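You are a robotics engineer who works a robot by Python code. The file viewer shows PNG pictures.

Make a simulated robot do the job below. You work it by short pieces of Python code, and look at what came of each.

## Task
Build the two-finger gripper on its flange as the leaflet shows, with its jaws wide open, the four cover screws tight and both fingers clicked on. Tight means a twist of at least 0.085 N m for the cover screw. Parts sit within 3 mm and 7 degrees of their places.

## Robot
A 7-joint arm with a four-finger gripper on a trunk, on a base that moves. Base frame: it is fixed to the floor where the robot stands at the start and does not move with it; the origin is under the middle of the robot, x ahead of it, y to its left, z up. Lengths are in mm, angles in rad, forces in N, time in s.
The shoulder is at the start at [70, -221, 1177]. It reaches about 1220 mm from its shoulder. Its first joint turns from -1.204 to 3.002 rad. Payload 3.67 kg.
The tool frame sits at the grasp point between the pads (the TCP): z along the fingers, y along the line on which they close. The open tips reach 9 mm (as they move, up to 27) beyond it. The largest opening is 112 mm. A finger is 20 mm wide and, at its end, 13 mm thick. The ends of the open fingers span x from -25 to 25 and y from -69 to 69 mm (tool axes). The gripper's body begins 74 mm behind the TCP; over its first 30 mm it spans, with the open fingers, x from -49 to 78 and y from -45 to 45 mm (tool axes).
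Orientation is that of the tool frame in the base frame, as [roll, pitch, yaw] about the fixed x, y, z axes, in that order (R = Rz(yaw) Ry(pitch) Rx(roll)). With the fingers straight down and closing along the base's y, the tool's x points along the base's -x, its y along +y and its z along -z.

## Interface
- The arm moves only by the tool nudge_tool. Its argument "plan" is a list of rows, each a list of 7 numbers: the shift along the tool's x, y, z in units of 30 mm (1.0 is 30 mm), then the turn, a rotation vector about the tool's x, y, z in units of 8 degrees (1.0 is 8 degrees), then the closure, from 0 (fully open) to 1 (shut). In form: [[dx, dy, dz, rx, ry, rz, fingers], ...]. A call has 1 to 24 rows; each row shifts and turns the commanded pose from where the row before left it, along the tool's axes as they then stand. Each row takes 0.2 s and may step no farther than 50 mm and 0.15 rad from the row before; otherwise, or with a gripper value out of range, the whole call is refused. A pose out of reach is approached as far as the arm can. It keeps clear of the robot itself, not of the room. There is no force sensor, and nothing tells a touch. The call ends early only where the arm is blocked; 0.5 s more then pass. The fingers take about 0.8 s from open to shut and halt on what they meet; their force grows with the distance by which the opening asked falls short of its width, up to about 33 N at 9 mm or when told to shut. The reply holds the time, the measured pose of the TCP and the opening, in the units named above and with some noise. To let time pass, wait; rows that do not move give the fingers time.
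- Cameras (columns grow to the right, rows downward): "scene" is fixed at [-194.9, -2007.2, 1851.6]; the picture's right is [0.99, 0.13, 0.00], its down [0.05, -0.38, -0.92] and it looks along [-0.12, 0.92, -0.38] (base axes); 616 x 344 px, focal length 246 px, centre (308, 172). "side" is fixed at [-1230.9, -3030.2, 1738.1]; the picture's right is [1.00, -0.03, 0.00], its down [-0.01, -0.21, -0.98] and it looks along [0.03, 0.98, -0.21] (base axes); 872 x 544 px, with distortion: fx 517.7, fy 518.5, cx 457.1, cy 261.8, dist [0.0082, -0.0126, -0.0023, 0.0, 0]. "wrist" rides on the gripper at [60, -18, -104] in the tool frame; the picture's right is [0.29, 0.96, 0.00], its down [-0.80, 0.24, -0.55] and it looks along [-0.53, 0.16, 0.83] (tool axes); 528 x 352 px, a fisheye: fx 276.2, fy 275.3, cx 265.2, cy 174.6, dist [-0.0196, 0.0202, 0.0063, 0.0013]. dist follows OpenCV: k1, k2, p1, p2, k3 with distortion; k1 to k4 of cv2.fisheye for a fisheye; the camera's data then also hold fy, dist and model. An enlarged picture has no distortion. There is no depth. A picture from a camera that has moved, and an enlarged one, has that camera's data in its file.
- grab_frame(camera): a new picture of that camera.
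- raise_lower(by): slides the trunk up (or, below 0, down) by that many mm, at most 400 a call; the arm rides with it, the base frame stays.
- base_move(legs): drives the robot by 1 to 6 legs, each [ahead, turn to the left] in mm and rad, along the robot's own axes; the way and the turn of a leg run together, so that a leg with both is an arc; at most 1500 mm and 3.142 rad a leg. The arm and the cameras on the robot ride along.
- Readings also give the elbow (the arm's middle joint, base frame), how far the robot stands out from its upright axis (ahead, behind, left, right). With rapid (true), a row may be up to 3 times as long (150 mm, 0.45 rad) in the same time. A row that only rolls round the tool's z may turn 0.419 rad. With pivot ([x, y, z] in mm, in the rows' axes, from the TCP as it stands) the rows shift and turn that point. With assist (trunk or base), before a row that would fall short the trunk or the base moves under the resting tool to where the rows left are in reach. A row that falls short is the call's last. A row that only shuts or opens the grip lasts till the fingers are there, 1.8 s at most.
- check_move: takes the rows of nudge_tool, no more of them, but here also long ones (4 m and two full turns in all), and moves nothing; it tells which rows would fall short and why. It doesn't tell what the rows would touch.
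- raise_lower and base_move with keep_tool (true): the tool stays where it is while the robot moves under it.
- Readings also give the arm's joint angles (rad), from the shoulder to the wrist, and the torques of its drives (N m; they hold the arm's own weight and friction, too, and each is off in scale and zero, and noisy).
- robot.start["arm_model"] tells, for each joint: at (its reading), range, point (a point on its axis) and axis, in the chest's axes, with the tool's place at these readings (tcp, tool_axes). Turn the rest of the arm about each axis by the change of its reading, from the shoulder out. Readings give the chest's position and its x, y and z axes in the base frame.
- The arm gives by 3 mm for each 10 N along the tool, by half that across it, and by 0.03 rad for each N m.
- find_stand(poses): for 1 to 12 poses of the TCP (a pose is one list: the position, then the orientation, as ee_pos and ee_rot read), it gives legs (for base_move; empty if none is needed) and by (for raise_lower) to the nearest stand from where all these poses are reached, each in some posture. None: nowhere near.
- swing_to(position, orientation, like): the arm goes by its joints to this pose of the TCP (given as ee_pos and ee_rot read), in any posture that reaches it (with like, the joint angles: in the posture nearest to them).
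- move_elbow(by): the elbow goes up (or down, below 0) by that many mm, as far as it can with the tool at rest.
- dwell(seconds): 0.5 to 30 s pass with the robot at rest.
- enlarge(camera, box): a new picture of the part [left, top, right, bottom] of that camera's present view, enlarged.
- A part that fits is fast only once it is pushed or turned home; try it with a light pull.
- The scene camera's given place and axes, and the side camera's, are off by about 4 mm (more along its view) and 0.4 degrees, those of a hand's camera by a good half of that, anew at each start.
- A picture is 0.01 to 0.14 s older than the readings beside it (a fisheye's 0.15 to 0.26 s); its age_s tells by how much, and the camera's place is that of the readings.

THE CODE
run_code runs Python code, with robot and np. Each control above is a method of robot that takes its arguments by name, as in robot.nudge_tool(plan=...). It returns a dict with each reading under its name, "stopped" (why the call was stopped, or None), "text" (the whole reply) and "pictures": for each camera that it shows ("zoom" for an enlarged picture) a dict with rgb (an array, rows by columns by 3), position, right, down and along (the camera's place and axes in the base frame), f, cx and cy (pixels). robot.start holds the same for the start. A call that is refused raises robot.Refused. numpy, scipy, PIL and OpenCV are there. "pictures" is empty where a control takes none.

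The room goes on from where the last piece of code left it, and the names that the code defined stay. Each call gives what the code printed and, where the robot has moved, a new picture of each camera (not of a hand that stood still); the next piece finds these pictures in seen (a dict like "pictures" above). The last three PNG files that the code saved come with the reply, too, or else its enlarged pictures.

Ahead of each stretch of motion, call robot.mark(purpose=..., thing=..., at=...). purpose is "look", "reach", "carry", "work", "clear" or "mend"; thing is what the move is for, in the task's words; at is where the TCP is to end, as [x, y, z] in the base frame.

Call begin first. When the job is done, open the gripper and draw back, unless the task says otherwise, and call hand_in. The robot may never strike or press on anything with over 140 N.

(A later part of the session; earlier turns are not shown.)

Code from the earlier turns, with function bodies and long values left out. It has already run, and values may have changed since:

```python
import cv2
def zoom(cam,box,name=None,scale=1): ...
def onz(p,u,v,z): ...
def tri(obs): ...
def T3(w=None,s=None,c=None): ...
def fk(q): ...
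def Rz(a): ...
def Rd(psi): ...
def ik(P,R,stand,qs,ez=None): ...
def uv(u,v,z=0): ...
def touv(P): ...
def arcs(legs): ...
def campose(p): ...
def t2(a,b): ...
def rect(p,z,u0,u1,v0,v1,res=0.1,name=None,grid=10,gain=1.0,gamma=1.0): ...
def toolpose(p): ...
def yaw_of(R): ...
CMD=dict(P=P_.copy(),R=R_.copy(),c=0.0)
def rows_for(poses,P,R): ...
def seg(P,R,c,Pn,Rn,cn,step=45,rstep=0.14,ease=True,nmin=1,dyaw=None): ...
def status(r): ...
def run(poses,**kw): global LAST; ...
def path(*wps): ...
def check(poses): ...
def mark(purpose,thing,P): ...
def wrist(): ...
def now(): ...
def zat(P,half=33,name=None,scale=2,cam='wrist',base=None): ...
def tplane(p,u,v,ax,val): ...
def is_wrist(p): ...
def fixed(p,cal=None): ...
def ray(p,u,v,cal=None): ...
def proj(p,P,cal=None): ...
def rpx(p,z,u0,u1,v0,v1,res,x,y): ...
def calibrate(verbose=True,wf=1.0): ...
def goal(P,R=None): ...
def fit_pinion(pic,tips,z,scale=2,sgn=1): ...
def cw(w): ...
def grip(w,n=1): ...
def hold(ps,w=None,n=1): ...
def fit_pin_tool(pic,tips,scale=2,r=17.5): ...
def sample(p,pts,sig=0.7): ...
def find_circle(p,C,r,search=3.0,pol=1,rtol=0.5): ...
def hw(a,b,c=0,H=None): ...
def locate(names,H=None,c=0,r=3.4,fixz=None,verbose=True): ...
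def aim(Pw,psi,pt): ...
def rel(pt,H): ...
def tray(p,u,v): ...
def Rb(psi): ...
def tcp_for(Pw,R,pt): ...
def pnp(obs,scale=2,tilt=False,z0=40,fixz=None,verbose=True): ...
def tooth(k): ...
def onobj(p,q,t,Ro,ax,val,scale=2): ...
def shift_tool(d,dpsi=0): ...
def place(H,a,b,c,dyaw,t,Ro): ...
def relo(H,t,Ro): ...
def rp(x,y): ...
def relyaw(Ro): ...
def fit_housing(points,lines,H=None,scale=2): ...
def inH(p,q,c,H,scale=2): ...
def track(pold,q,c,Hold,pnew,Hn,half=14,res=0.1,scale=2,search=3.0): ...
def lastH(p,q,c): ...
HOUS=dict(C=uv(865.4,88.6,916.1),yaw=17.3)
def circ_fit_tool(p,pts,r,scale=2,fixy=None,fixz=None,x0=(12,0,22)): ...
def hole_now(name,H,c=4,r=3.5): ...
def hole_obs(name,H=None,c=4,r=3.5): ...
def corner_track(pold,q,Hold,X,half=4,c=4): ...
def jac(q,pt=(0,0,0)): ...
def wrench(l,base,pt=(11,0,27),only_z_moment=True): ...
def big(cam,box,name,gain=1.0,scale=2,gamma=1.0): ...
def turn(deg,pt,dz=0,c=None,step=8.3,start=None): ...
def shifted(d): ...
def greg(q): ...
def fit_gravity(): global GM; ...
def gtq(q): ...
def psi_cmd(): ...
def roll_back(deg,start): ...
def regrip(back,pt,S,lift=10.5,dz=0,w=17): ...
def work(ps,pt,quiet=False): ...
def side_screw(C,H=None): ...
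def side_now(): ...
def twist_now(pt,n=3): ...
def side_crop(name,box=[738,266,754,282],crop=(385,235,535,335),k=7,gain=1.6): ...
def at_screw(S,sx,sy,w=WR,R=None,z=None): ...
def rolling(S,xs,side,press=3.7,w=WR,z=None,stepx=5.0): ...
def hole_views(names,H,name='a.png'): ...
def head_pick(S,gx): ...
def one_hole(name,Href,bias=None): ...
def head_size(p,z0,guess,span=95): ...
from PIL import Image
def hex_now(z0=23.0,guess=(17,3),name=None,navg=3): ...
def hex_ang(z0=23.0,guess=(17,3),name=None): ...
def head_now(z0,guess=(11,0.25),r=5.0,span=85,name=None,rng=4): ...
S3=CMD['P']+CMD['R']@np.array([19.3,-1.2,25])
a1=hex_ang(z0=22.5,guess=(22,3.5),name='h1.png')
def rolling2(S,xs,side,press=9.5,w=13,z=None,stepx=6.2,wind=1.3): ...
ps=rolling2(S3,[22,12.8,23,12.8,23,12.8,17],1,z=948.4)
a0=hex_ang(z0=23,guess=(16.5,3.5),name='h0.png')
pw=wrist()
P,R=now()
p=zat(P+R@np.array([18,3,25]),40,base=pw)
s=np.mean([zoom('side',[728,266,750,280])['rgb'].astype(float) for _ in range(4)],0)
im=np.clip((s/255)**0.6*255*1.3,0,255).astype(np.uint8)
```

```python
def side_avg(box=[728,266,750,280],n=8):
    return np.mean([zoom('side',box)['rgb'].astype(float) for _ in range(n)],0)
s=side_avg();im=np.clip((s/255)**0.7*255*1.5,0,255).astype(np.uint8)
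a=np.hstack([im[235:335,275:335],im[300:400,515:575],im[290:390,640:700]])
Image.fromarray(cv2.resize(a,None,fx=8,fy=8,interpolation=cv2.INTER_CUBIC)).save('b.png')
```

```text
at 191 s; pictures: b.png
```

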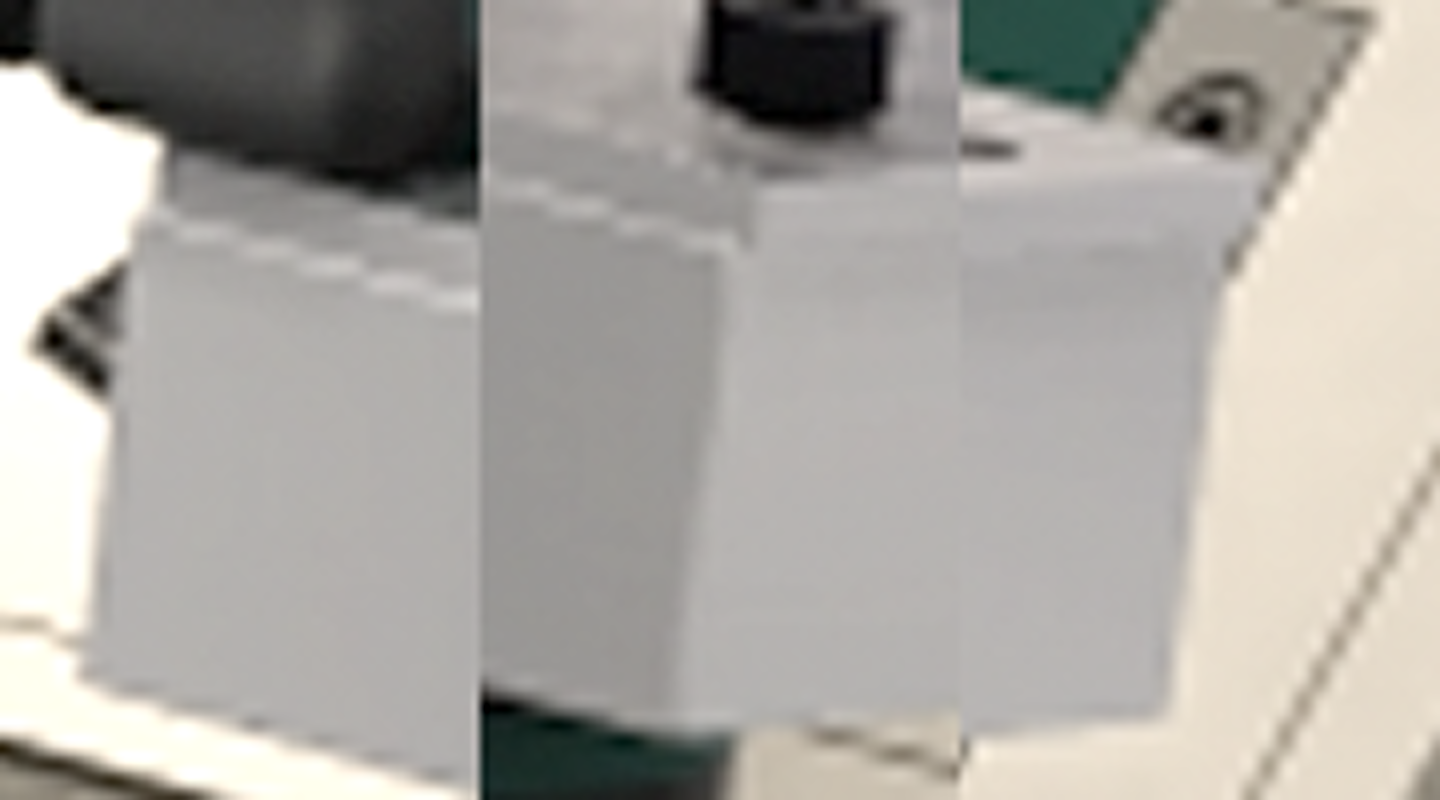

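```python
pw=wrist();P,R=now()
z,q,X=hole_obs('fl',HOUS);Cfl=onz(z,q[0]/2,q[1]/2,920.1);print('fl hole',touv(Cfl))
qh,e=head_now(P[2]-927.0,(16.2,3.8));Sh=P+R@qh;print('head if 1.4 gap',touv(Sh))
qh,e=head_now(P[2]-925.6,(16.0,3.8));Sh0=P+R@qh;print('head if seated',touv(Sh0))
u=touv(Sh)
p=zat(Sh,40,base=pw)
im1=rect(p,920.1,u[0]-13,u[0]+13,u[1]-24,u[1]+12,res=0.04,grid=2,gain=1.3,gamma=0.6)
u2=touv(Cfl)
im2=rect(z,920.1,u2[0]-13,u2[0]+13,u2[1]-10,u2[1]+10,res=0.04,grid=2,gain=1.3,gamma=0.6)
Image.fromarray(np.hstack([im1[:650],im2[:650]])).save('b.png')
```

```text
fl hole [890.26 147.92 920.1 ]
head (tool) [16.41  3.82 22.5 ] fit 0.093
head if 1.4 gap [841.45 150.4  927.15]
head (tool) [15.85  4.05 23.91] fit 0.07
head if seated [841.2  150.95 925.75]
at 191 s; pictures: b.png
```

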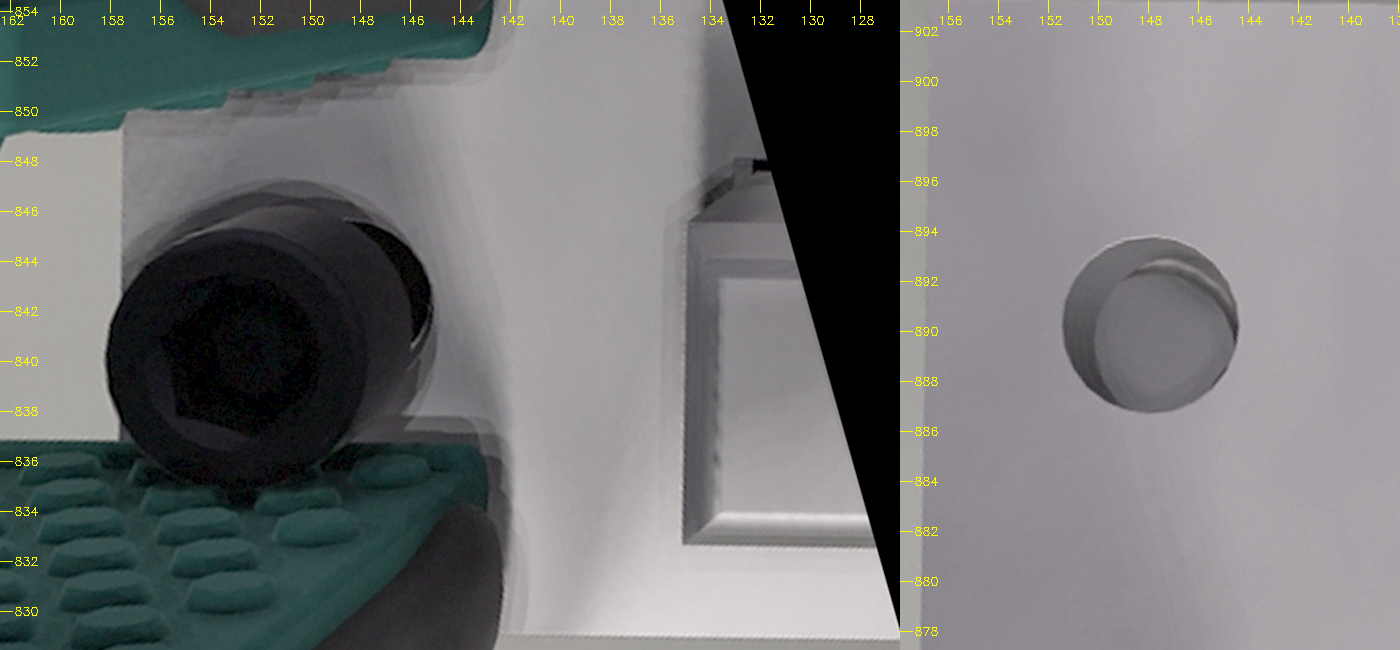

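```python
ps=[at_screw(S3,21.3,9.5,13,z=949.4)]
work(hold(ps,n=3),(19,3,25))
a1=hex_ang(z0=23,guess=(19.3,3.8),name='h1.png');print((a1-a0)%60)
z,q,X=hole_obs('fl',HOUS);print('fl hole',touv(onz(z,q[0]/2,q[1]/2,920.1)))
P,R=now();qh,e=head_now(P[2]-927.0,(19.2,3.8));print('head if 1.4 gap',touv(P+R@qh))
```

```text
NOTE ["joints allow a turn about the tool's z of: [0.873, -5.934]"]
t 191.5 cam-tcp [846.51 169.54 948.62] yaw 107.63 err [-5.97  0.23 -0.78] rot err(deg) [-0.38  0.98 -0.37] ee-cam [-1.46  1.29  1.58] w 14.9 stopped None
   q [2.48 0.23 0.43 2.19 2.28 0.6  2.6 ] tq [ 37.12  -0.73   8.97 -16.13  -2.07  -2.93  -0.21] elbow [ 686.81  -55.66 1556.9 ]
   force [15.68  4.01  2.62] twist -0.091
head (tool) [19.39  3.93 23.  ] fit 0.109
hex tool 18.0  world(cw) 30.3  strength 0.066
1.553639465273875
fl hole [890.81 147.1  920.1 ]
head (tool) [19.9   3.63 21.63] fit 0.124
head if 1.4 gap [842.38 149.52 927.2 ]
at 192 s; pictures: scene, wrist, side, h1.png
```

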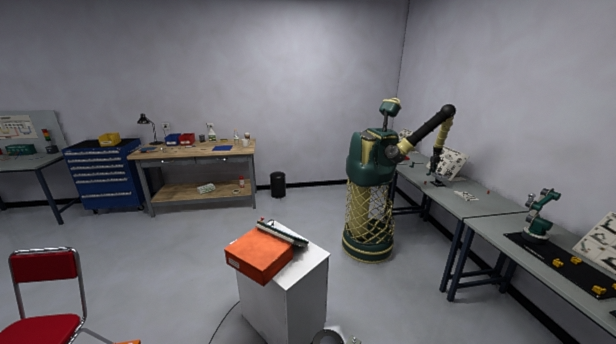

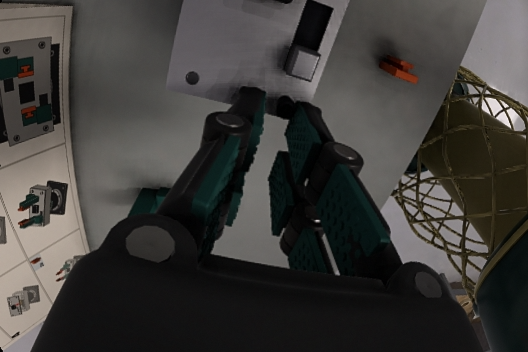

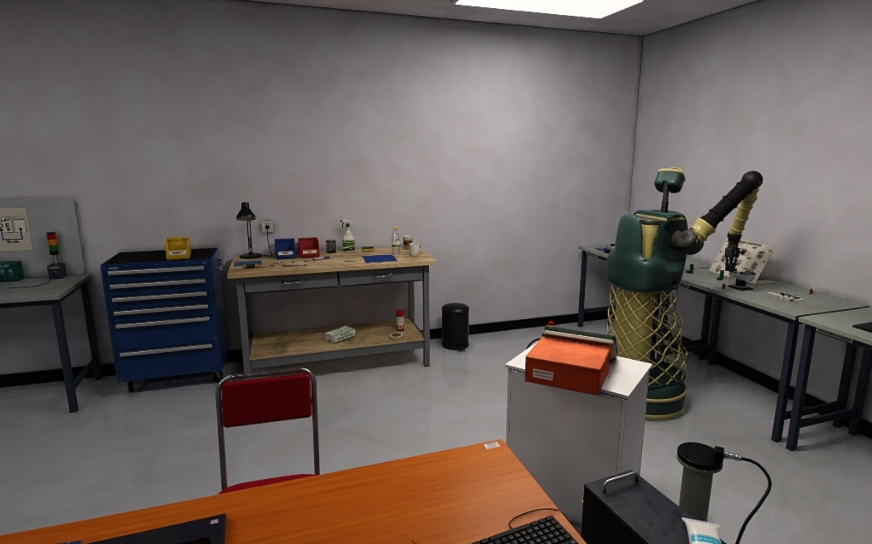

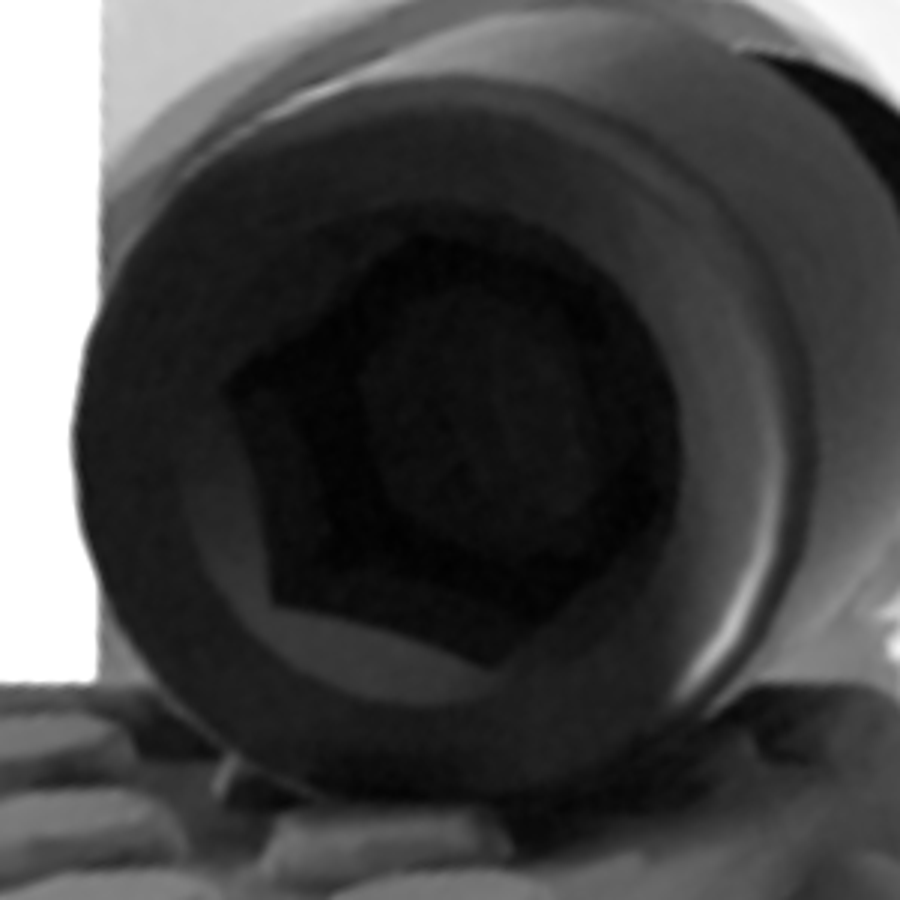

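```python
mark('mend','cover, slid off its place',at_screw(S3,19,0,16,z=946.5)[0])
ps=[at_screw(S3,19.5,3,16,z=949.4),at_screw(S3,17,-0.3,16,z=949.4)]
work(hold(ps,n=3),(17,0,27))
twist_now((17,0,27),2)
def cover_off(gap,guess):
    z,q,X=hole_obs('fl',HOUS);C=touv(onz(z,q[0]/2,q[1]/2,920.1))
    P,R=now();qh,e=head_now(P[2]-(925.6+gap),guess);Sh=touv(P+R@qh)
    d=C[:2]-Sh[:2]-np.array([48,-0.59]);print('cover offset a,b',d);return d
cover_off(1.5,(17,0))
work(hold([at_screw(S3,17,-0.3,16,z=946.6)],n=2),(17,0,27))
twist_now((17,0,27),2)
Image.new('RGB',(8,8)).save('x.png')
```

```text
NOTE ["joints allow a turn about the tool's z of: [0.873, -5.934]"]
t 192.7 cam-tcp [841.11 166.44 948.62] yaw 108.18 err [-1.57  1.44 -0.78] rot err(deg) [0.2  0.04 0.18] ee-cam [-0.24  1.22 -0.12] w 16.0 stopped None
   q [2.5  0.23 0.42 2.21 2.26 0.56 2.61] tq [34.31 -1.52  7.28 -6.29 -0.1   0.16  0.05] elbow [ 678.54  -61.7  1562.  ]
   force [-0.31 -0.22  6.77] twist -0.028
force [0.2  0.07 5.5 ] twist [0.01 0.04]
head (tool) [16.53  0.4  21.61] fit 0.067
cover offset a,b [ 0.37 -1.94]
NOTE ["joints allow a turn about the tool's z of: [0.873, -5.934]"]
t 194.3 cam-tcp [841.69 166.15 949.15] yaw 108.17 err [-0.99  1.15  2.55] rot err(deg) [ 0.09 -0.12  0.17] ee-cam [-0.73  1.8  -0.75] w 16.0 stopped None
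   q [2.5  0.23 0.42 2.21 2.26 0.56 2.62] tq [31.98 -2.43  6.04 -5.41 -0.28 -0.12  0.16] elbow [ 679.62  -57.74 1562.8 ]
   force [ 1.01 -0.24 -0.34] twist 0.074
force [ 0.62 -0.28  0.09] twist [0.03 0.08]
at 195 s; pictures: scene, wrist, side, x.png
```

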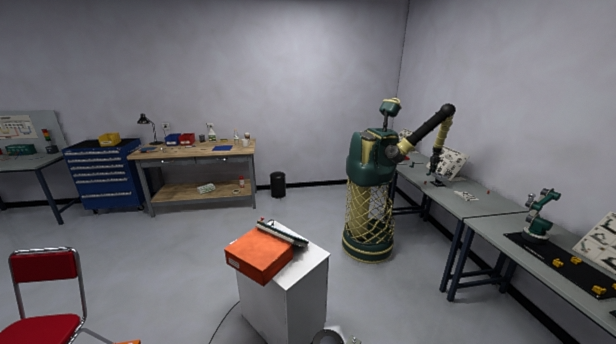

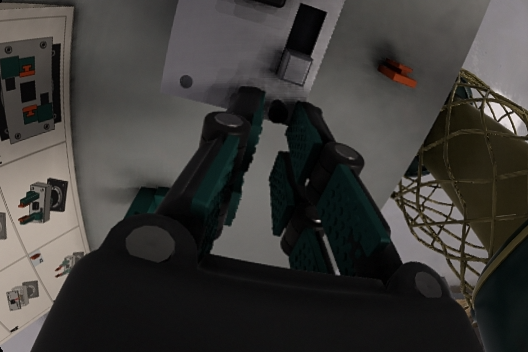

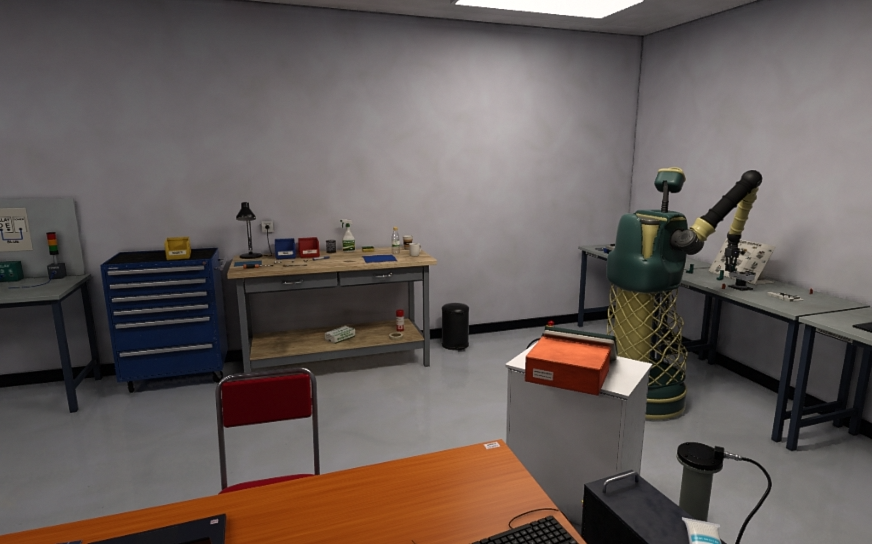

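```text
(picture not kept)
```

```python
c0=cover_off(1.5,(16.5,0.3))
work(hold([shifted(uv(-0.4,2.8,0))],n=3),(19,0,27))
c1=cover_off(1.5,(18.5,0.2))
Image.new('RGB',(8,8)).save('x.png')
```

```text
head (tool) [16.38  0.61 22.04] fit 0.052
cover offset a,b [ 0.65 -1.99]
NOTE ["joints allow a turn about the tool's z of: [0.873, -5.934]"]
t 196.2 cam-tcp [841.61 168.26 948.65] yaw 108.26 err [-0.67  0.45  2.05] rot err(deg) [-0.06 -0.28  0.26] ee-cam [0.28 1.6  0.95] w 16.0 stopped None
   q [2.5  0.22 0.42 2.21 2.26 0.56 2.62] tq [30.59 -2.89  7.49 -5.34  0.06 -0.6   0.08] elbow [ 678.9   -54.77 1564.5 ]
   force [ 0.1   2.5  -0.96] twist -0.006
head (tool) [18.57  0.45 21.55] fit 0.064
cover offset a,b [ 0.49 -1.71]
at 196 s; pictures: scene, wrist, side, x.png
```

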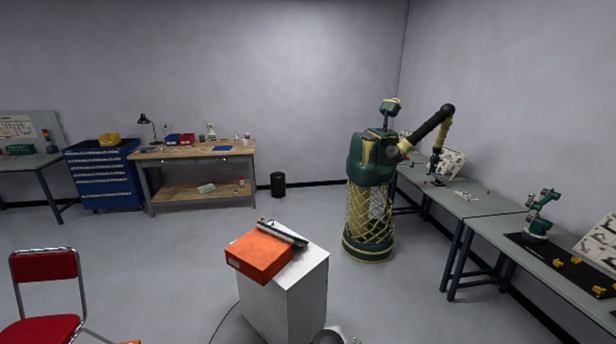

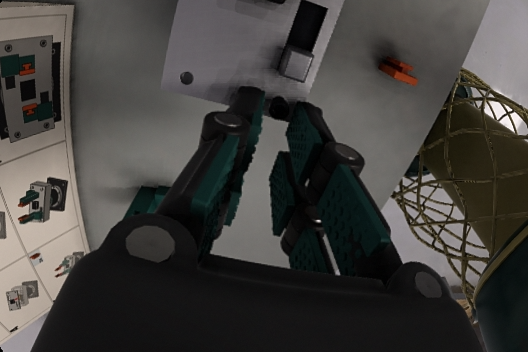

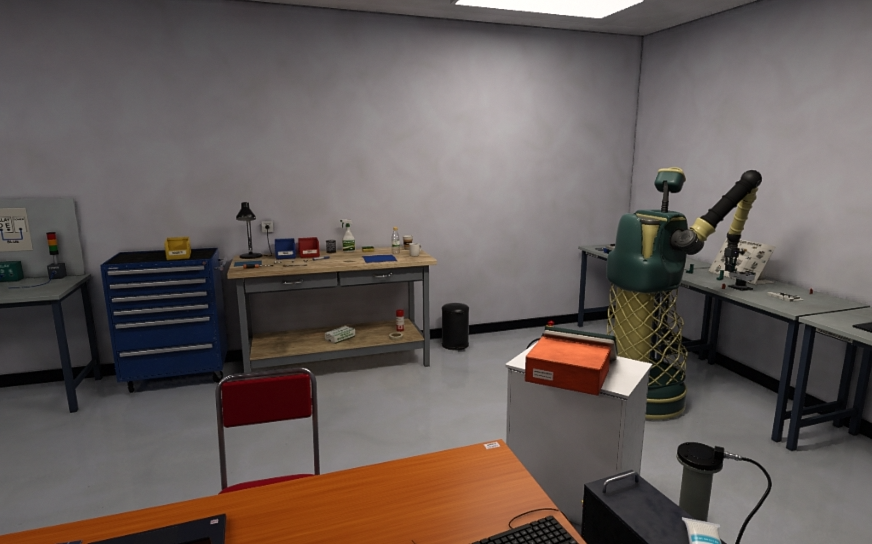

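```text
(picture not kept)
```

```python
Rr=CMD['R'].copy()
ps=[at_screw(S3,18,0,18,z=950.2),at_screw(S3,8,0,18,z=950.4),at_screw(S3,-3,0,18,z=950.2),at_screw(S3,-6.5,0,18,z=950.2)]
mark('mend','cover and rack, back to their places',at_screw(S3,-3,0,18,z=950.2)[0])
work(hold(ps,n=2),(16,0,27))
pw=wrist();P,R=now()
z,q,X=hole_obs('fl',HOUS);C=onz(z,q[0]/2,q[1]/2,920.1);print('fl hole',touv(C),R.T@(C-P))
p=zat(P+R@np.array([15,0,22]),50,base=pw)
im=np.clip(((p['rgb']/255.)**0.6)*255*1.2,0,255).astype(np.uint8)
Image.fromarray(im).resize((1056,1056),Image.BICUBIC).save('h.png')
```

```text
NOTE ["joints allow a turn about the tool's z of: [0.873, -5.934]"]
t 197.5 cam-tcp [842.36 143.97 950.64] yaw 108.13 err [-0.62  2.46  0.44] rot err(deg) [0.39 0.1  0.13] ee-cam [-0.46  0.65  0.66] w 17.5 stopped None
   q [2.51 0.27 0.39 2.22 2.25 0.57 2.58] tq [33.51 -3.71  7.51 -6.15 -0.16  0.04  0.12] elbow [ 670.12  -77.26 1562.1 ]
   force [ 0.15 -0.03  5.32] twist 0.025
fl hole [891.24 148.36 920.1 ] [ -4.07 -48.95  30.48]
at 198 s; pictures: scene, wrist, side, h.png
```

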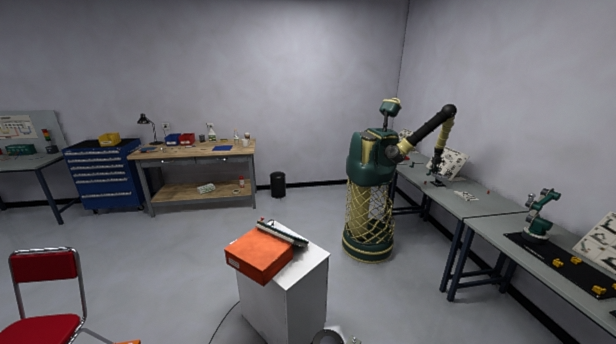

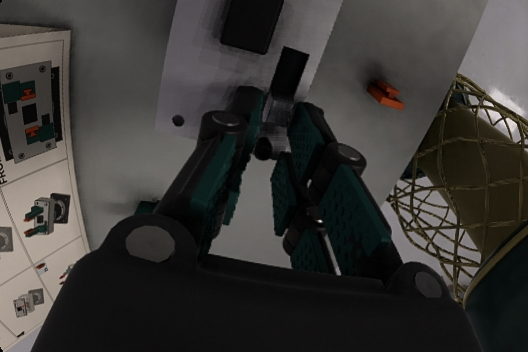

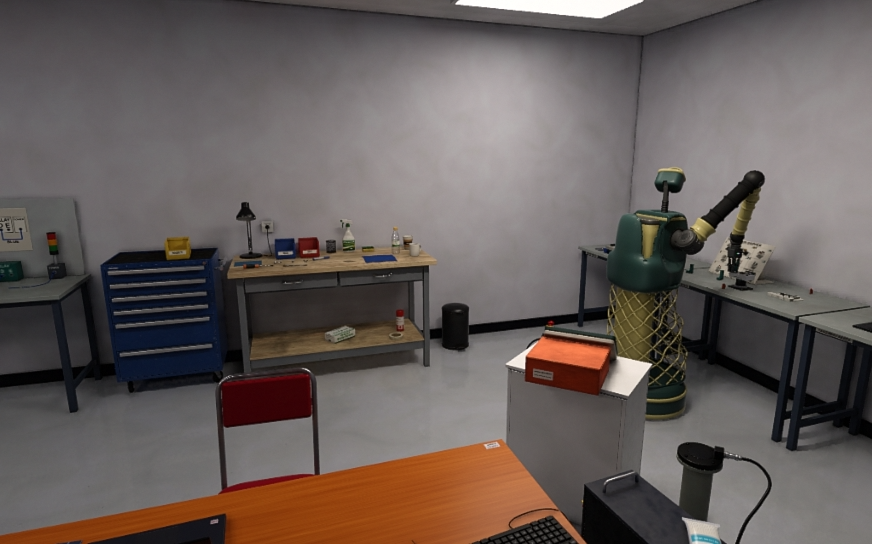

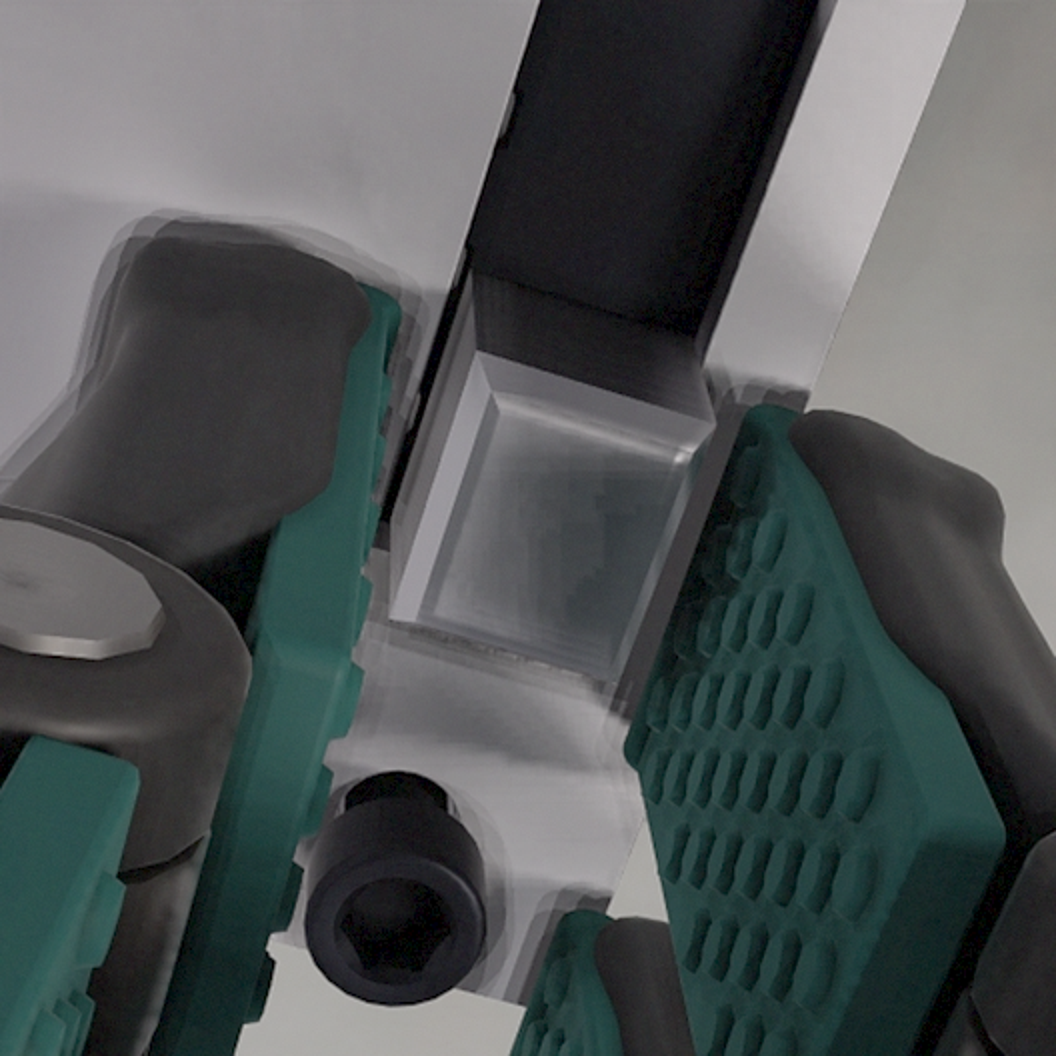

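```python
for g in (0,1.5,3): cover_off(g,(-6.5,1.0))
ps=hold([at_screw(S3,-6.5,0.3,18,z=950.2)],8)
ps+=[at_screw(S3,-4.5,0.3,8,z=950.2),at_screw(S3,-3.0,0.3,8,z=950.2)]
work(hold(ps,n=3),(16,0,24))
for g in (1.5,): cover_off(g,(-4.5,0.5))
s=side_avg();im=np.clip((s/255)**0.7*255*1.5,0,255).astype(np.uint8)
a=np.hstack([im[235:335,275:335],im[300:400,515:575],im[290:390,640:700]])
Image.fromarray(cv2.resize(a,None,fx=8,fy=8,interpolation=cv2.INTER_CUBIC)).save('b.png')
```

```text
head (tool) [-7.99  0.13 25.05] fit 0.03
cover offset a,b [ 1.08 -3.19]
head (tool) [-7.11 -0.11 23.54] fit 0.038
cover offset a,b [ 0.83 -2.3 ]
head (tool) [-6.24 -0.36 22.03] fit 0.057
cover offset a,b [ 0.58 -1.41]
NOTE ["joints allow a turn about the tool's z of: [0.873, -5.934]"]
t 199.2 cam-tcp [841.53 146.09 950.11] yaw 107.93 err [-1.75  1.09 -0.09] rot err(deg) [ 0.04  0.22 -0.07] ee-cam [-0.94 -0.63 -0.61] w 12.0 stopped None
   q [2.5  0.27 0.39 2.22 2.25 0.57 2.59] tq [33.46 -3.85 10.19 -7.25  0.07 -1.22  0.06] elbow [ 671.89  -76.99 1563.5 ]
   force [1.3  5.21 5.01] twist -0.016
head (tool) [-6.12  0.27 23.01] fit 0.076
cover offset a,b [ 0.88 -1.32]
at 199 s; pictures: scene, wrist, side, b.png
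```

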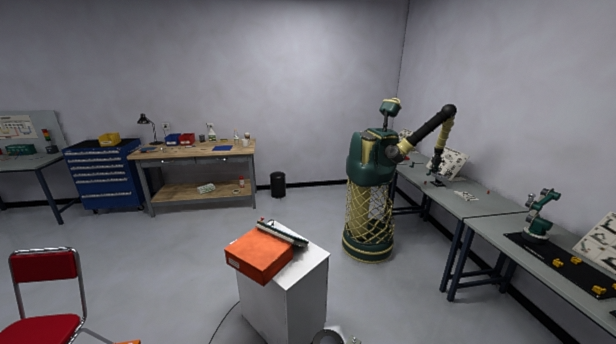

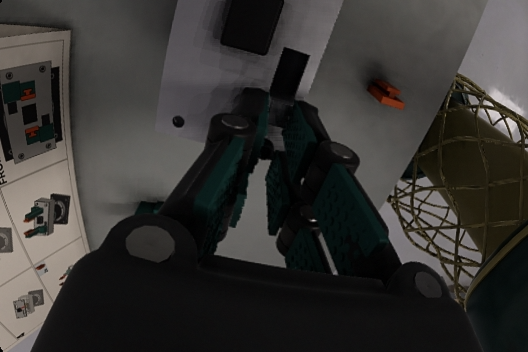

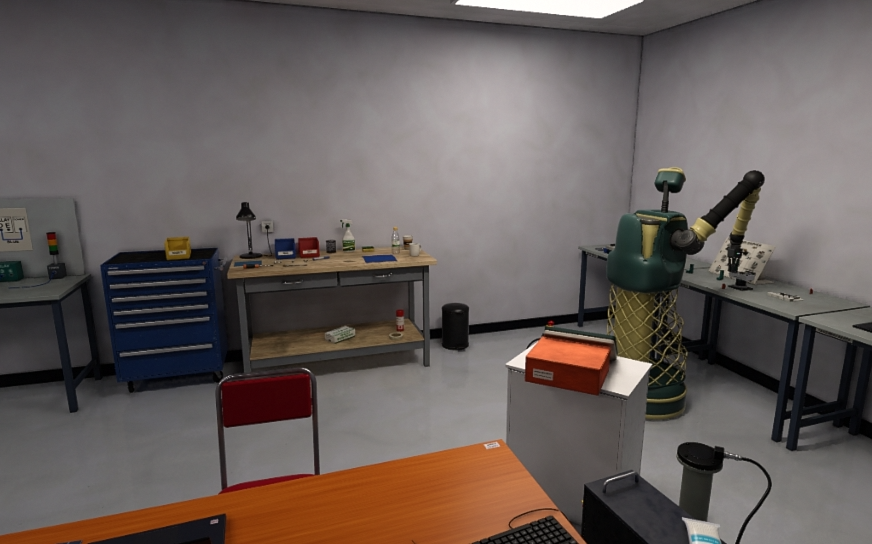

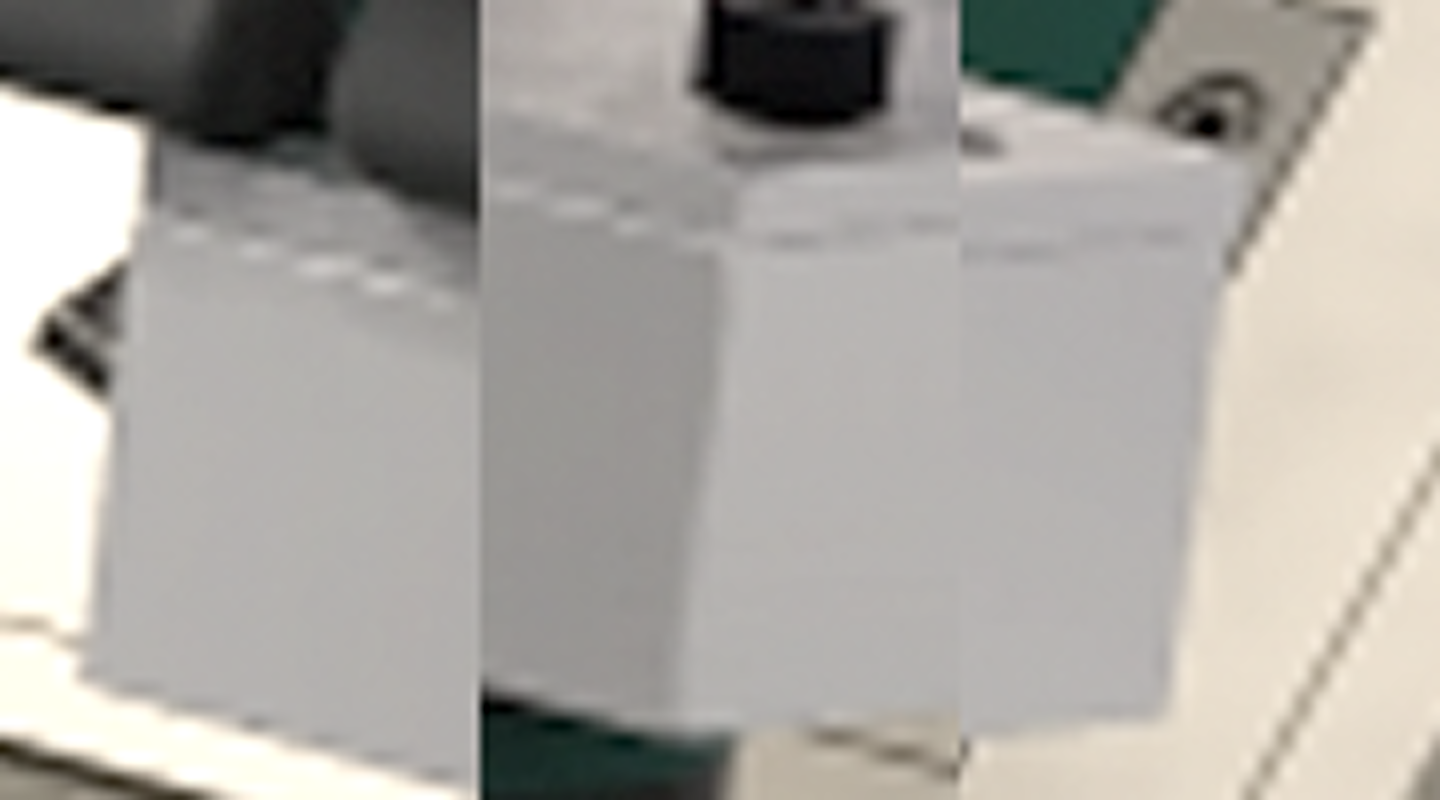

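```python
mark('work','rack, slid inward for room at the cover screws',at_screw(S3,-18.3,0.3,8,z=949.8)[0])
ps=[at_screw(S3,x,0.3,8,z=949.8) for x in (-6,-10,-14,-17,-18.6)]
work(hold(ps,n=2),(16,0,24))
cover_off(3,(-17.5,0.5))
zoom('side',[724,262,760,290],'b.png',1.2)
```

```text
NOTE ["joints allow a turn about the tool's z of: [0.873, -5.934]"]
t 200.7 cam-tcp [840.99 135.33 950.52] yaw 107.91 err [-2.29  5.92  0.72] rot err(deg) [ 0.76  0.34 -0.09] ee-cam [-0.58  1.15 -0.82] w 12.0 stopped None
   q [2.51 0.29 0.38 2.22 2.24 0.57 2.57] tq [33.82 -2.47  2.1  -7.88 -1.36  1.45  0.03] elbow [ 668.86  -90.52 1560.4 ]
   force [ 4.13 -9.54  3.49] twist 0.017
head (tool) [-15.05  -0.76  21.88] fit 0.091
cover offset a,b [ 0.31 -0.63]
at 201 s; pictures: scene, wrist, side, b.png
```

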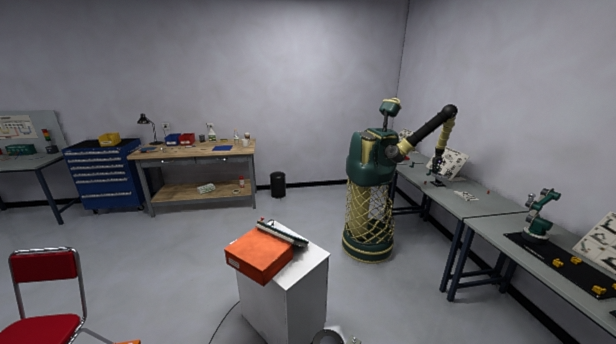

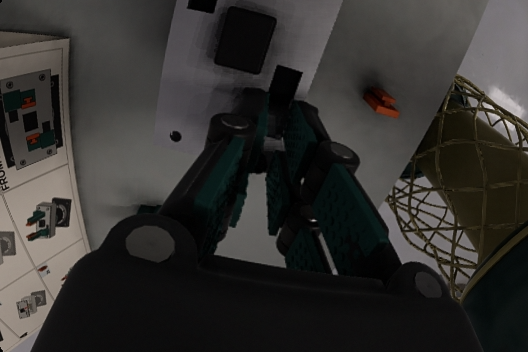

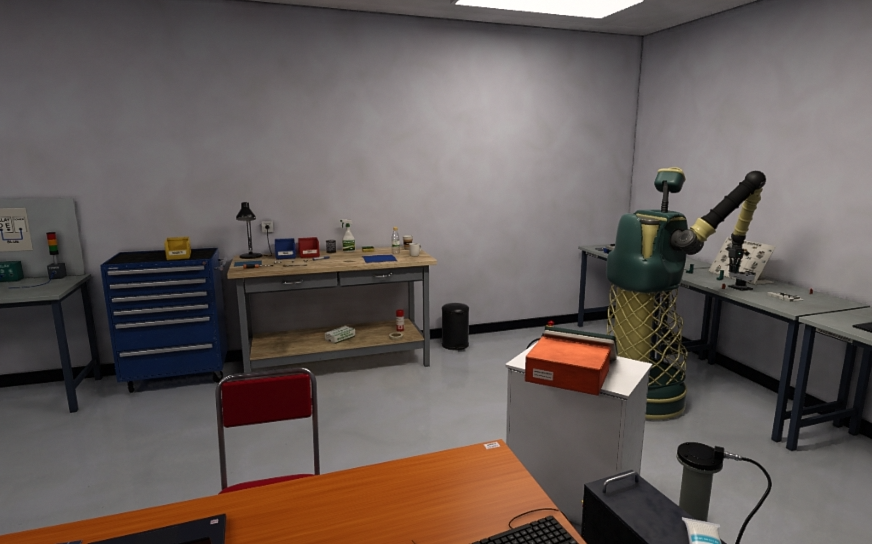

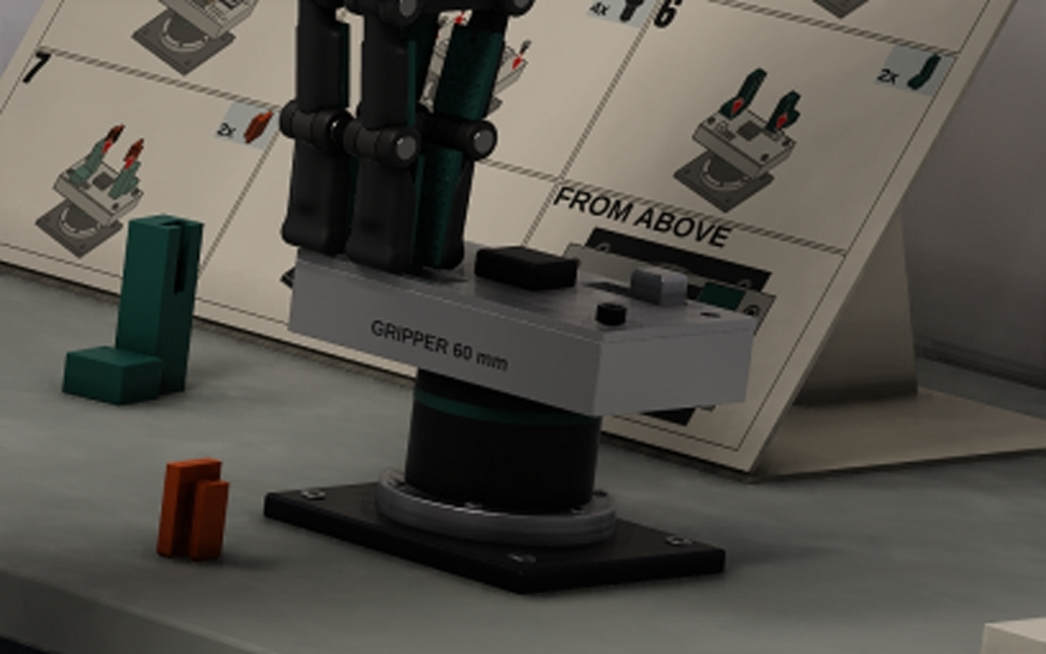

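```python
mark('clear','rack',at_screw(S3,-15,0.3,18,z=950.3)[0])
ps=[at_screw(S3,-15.2,-0.3,8,z=950.0),at_screw(S3,-15,-0.3,18,z=950.3)]
work(hold(ps,n=2),(16,0,24))
cover_off(3,(-15,0.0))
pw=wrist();P,R=now()
p=zat(P+R@np.array([5,0,22]),55,base=pw)
im=np.clip(((p['rgb']/255.)**0.6)*255*1.2,0,255).astype(np.uint8)
Image.fromarray(im).resize((1056,1056),Image.BICUBIC).save('h.png')
```

```text
NOTE ["joints allow a turn about the tool's z of: [0.873, -5.934]"]
t 201.8 cam-tcp [841.31 135.78 950.79] yaw 107.96 err [-1.37  2.77  0.49] rot err(deg) [ 0.31 -0.1  -0.04] ee-cam [-0.77  0.45 -1.29] w 17.6 stopped None
   q [2.51 0.28 0.37 2.23 2.24 0.56 2.58] tq [33.75 -3.91  7.19 -5.79 -0.14 -0.02  0.09] elbow [ 666.61  -85.48 1563.5 ]
   force [0.02 0.22 5.13] twist 0.004
head (tool) [-16.03  -0.22  22.2 ] fit 0.059
cover offset a,b [ 0.61 -0.65]
at 202 s; pictures: scene, wrist, side, h.png
```

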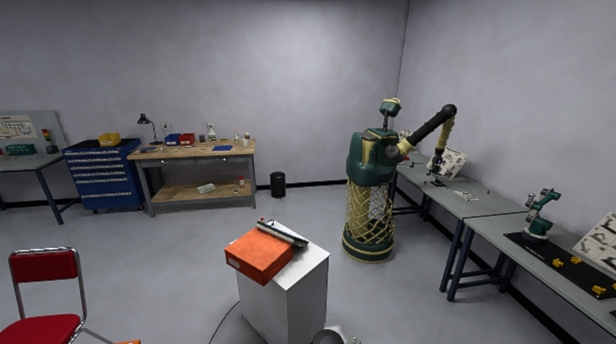

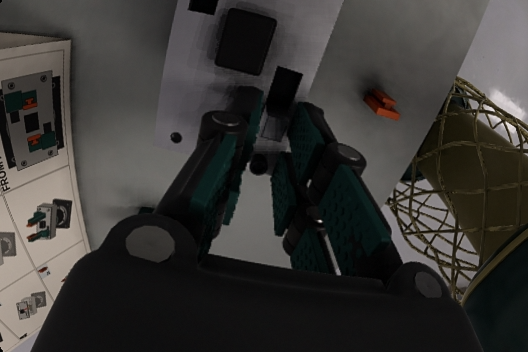

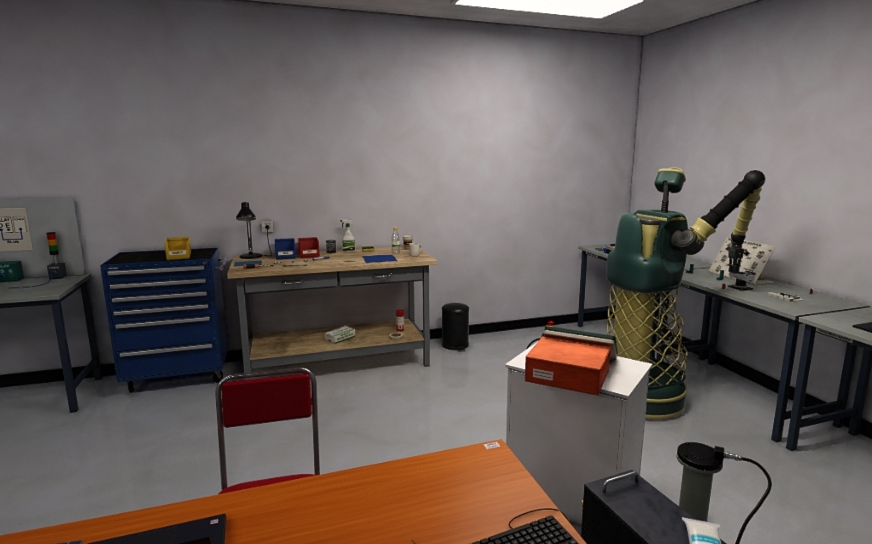

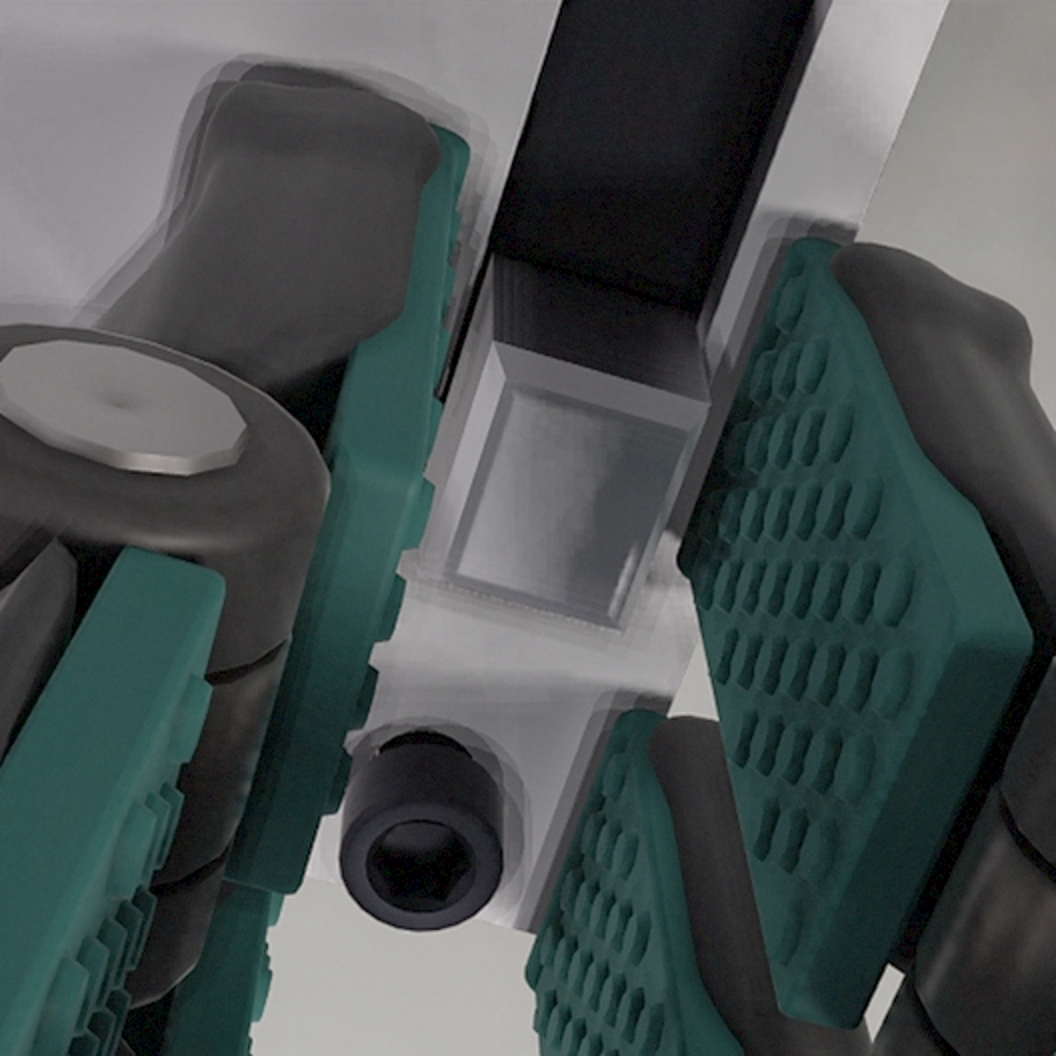

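```python
mark('mend','rack, back to its stop',at_screw(S3,-11,0,18,z=950.3)[0])
ps=[at_screw(S3,-15,0,9.5,z=950.3)]+[at_screw(S3,x,0,9.5,z=950.3) for x in (-13,-11,-10)]
ps=hold(ps,17)
run(ps)
Rn=Rb(-224)
tgt=at_screw(S3,20.5,0,17,R=Rn,z=961)
mark('reach','second cover screw',at_screw(S3,20.5,0,17,R=Rn,z=949.8)[0])
ps=path(dict(P=CMD['P']+uv(0,3,10),ease=False),dict(P=tgt[0],R=Rn,c=tgt[2],ease=False))
work(hold(ps,n=2),(20,0,27))
def side_pic(name='b.png',n=6):
    s=side_avg(n=n);im=np.clip((s/255)**0.6*255*1.3,0,255).astype(np.uint8)
    Image.fromarray(cv2.resize(im[150:450,150:850],None,fx=2.2,fy=2.2,interpolation=cv2.INTER_CUBIC)).save(name);return s
s_a=side_pic()
cover_off(3,(20,1))
```

```text
NOTE ["joints allow a turn about the tool's z of: [0.873, -5.934]"]
t 203.5 cam-tcp [843.44 140.97 948.93] yaw 107.94 err [ 0.46  2.96 -1.37] rot err(deg) [ 0.14 -0.04 -0.06] ee-cam [-1.86  0.07 -0.43] w 16.7 stopped None
   q [2.51 0.27 0.38 2.22 2.24 0.56 2.59] tq [33.21 -3.12  7.41 -5.74 -0.19 -0.12  0.05] elbow [ 672.06  -82.62 1563.6 ]
NOTE ["joints allow a turn about the tool's z of: [1.571, -5.061]"]
t 205.4 cam-tcp [827.06 165.96 960.07] yaw 154.09 err [-1.09  3.52 -0.93] rot err(deg) [ 0.   -0.13  0.09] ee-cam [-0.41  0.02  0.43] w 16.7 stopped None
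   q [2.45 0.38 0.54 2.24 2.06 0.71 1.99] tq [33.29 -3.67  9.8  -5.68 -0.1  -0.03  0.16] elbow [ 683.73 -128.89 1536.7 ]
   force [0.27 0.11 3.48] twist 0.066
head (tool) [21.41  1.16 31.47] fit 0.068
cover offset a,b [ 0.14 -0.17]
at 205 s; pictures: scene, wrist, side, b.png
```

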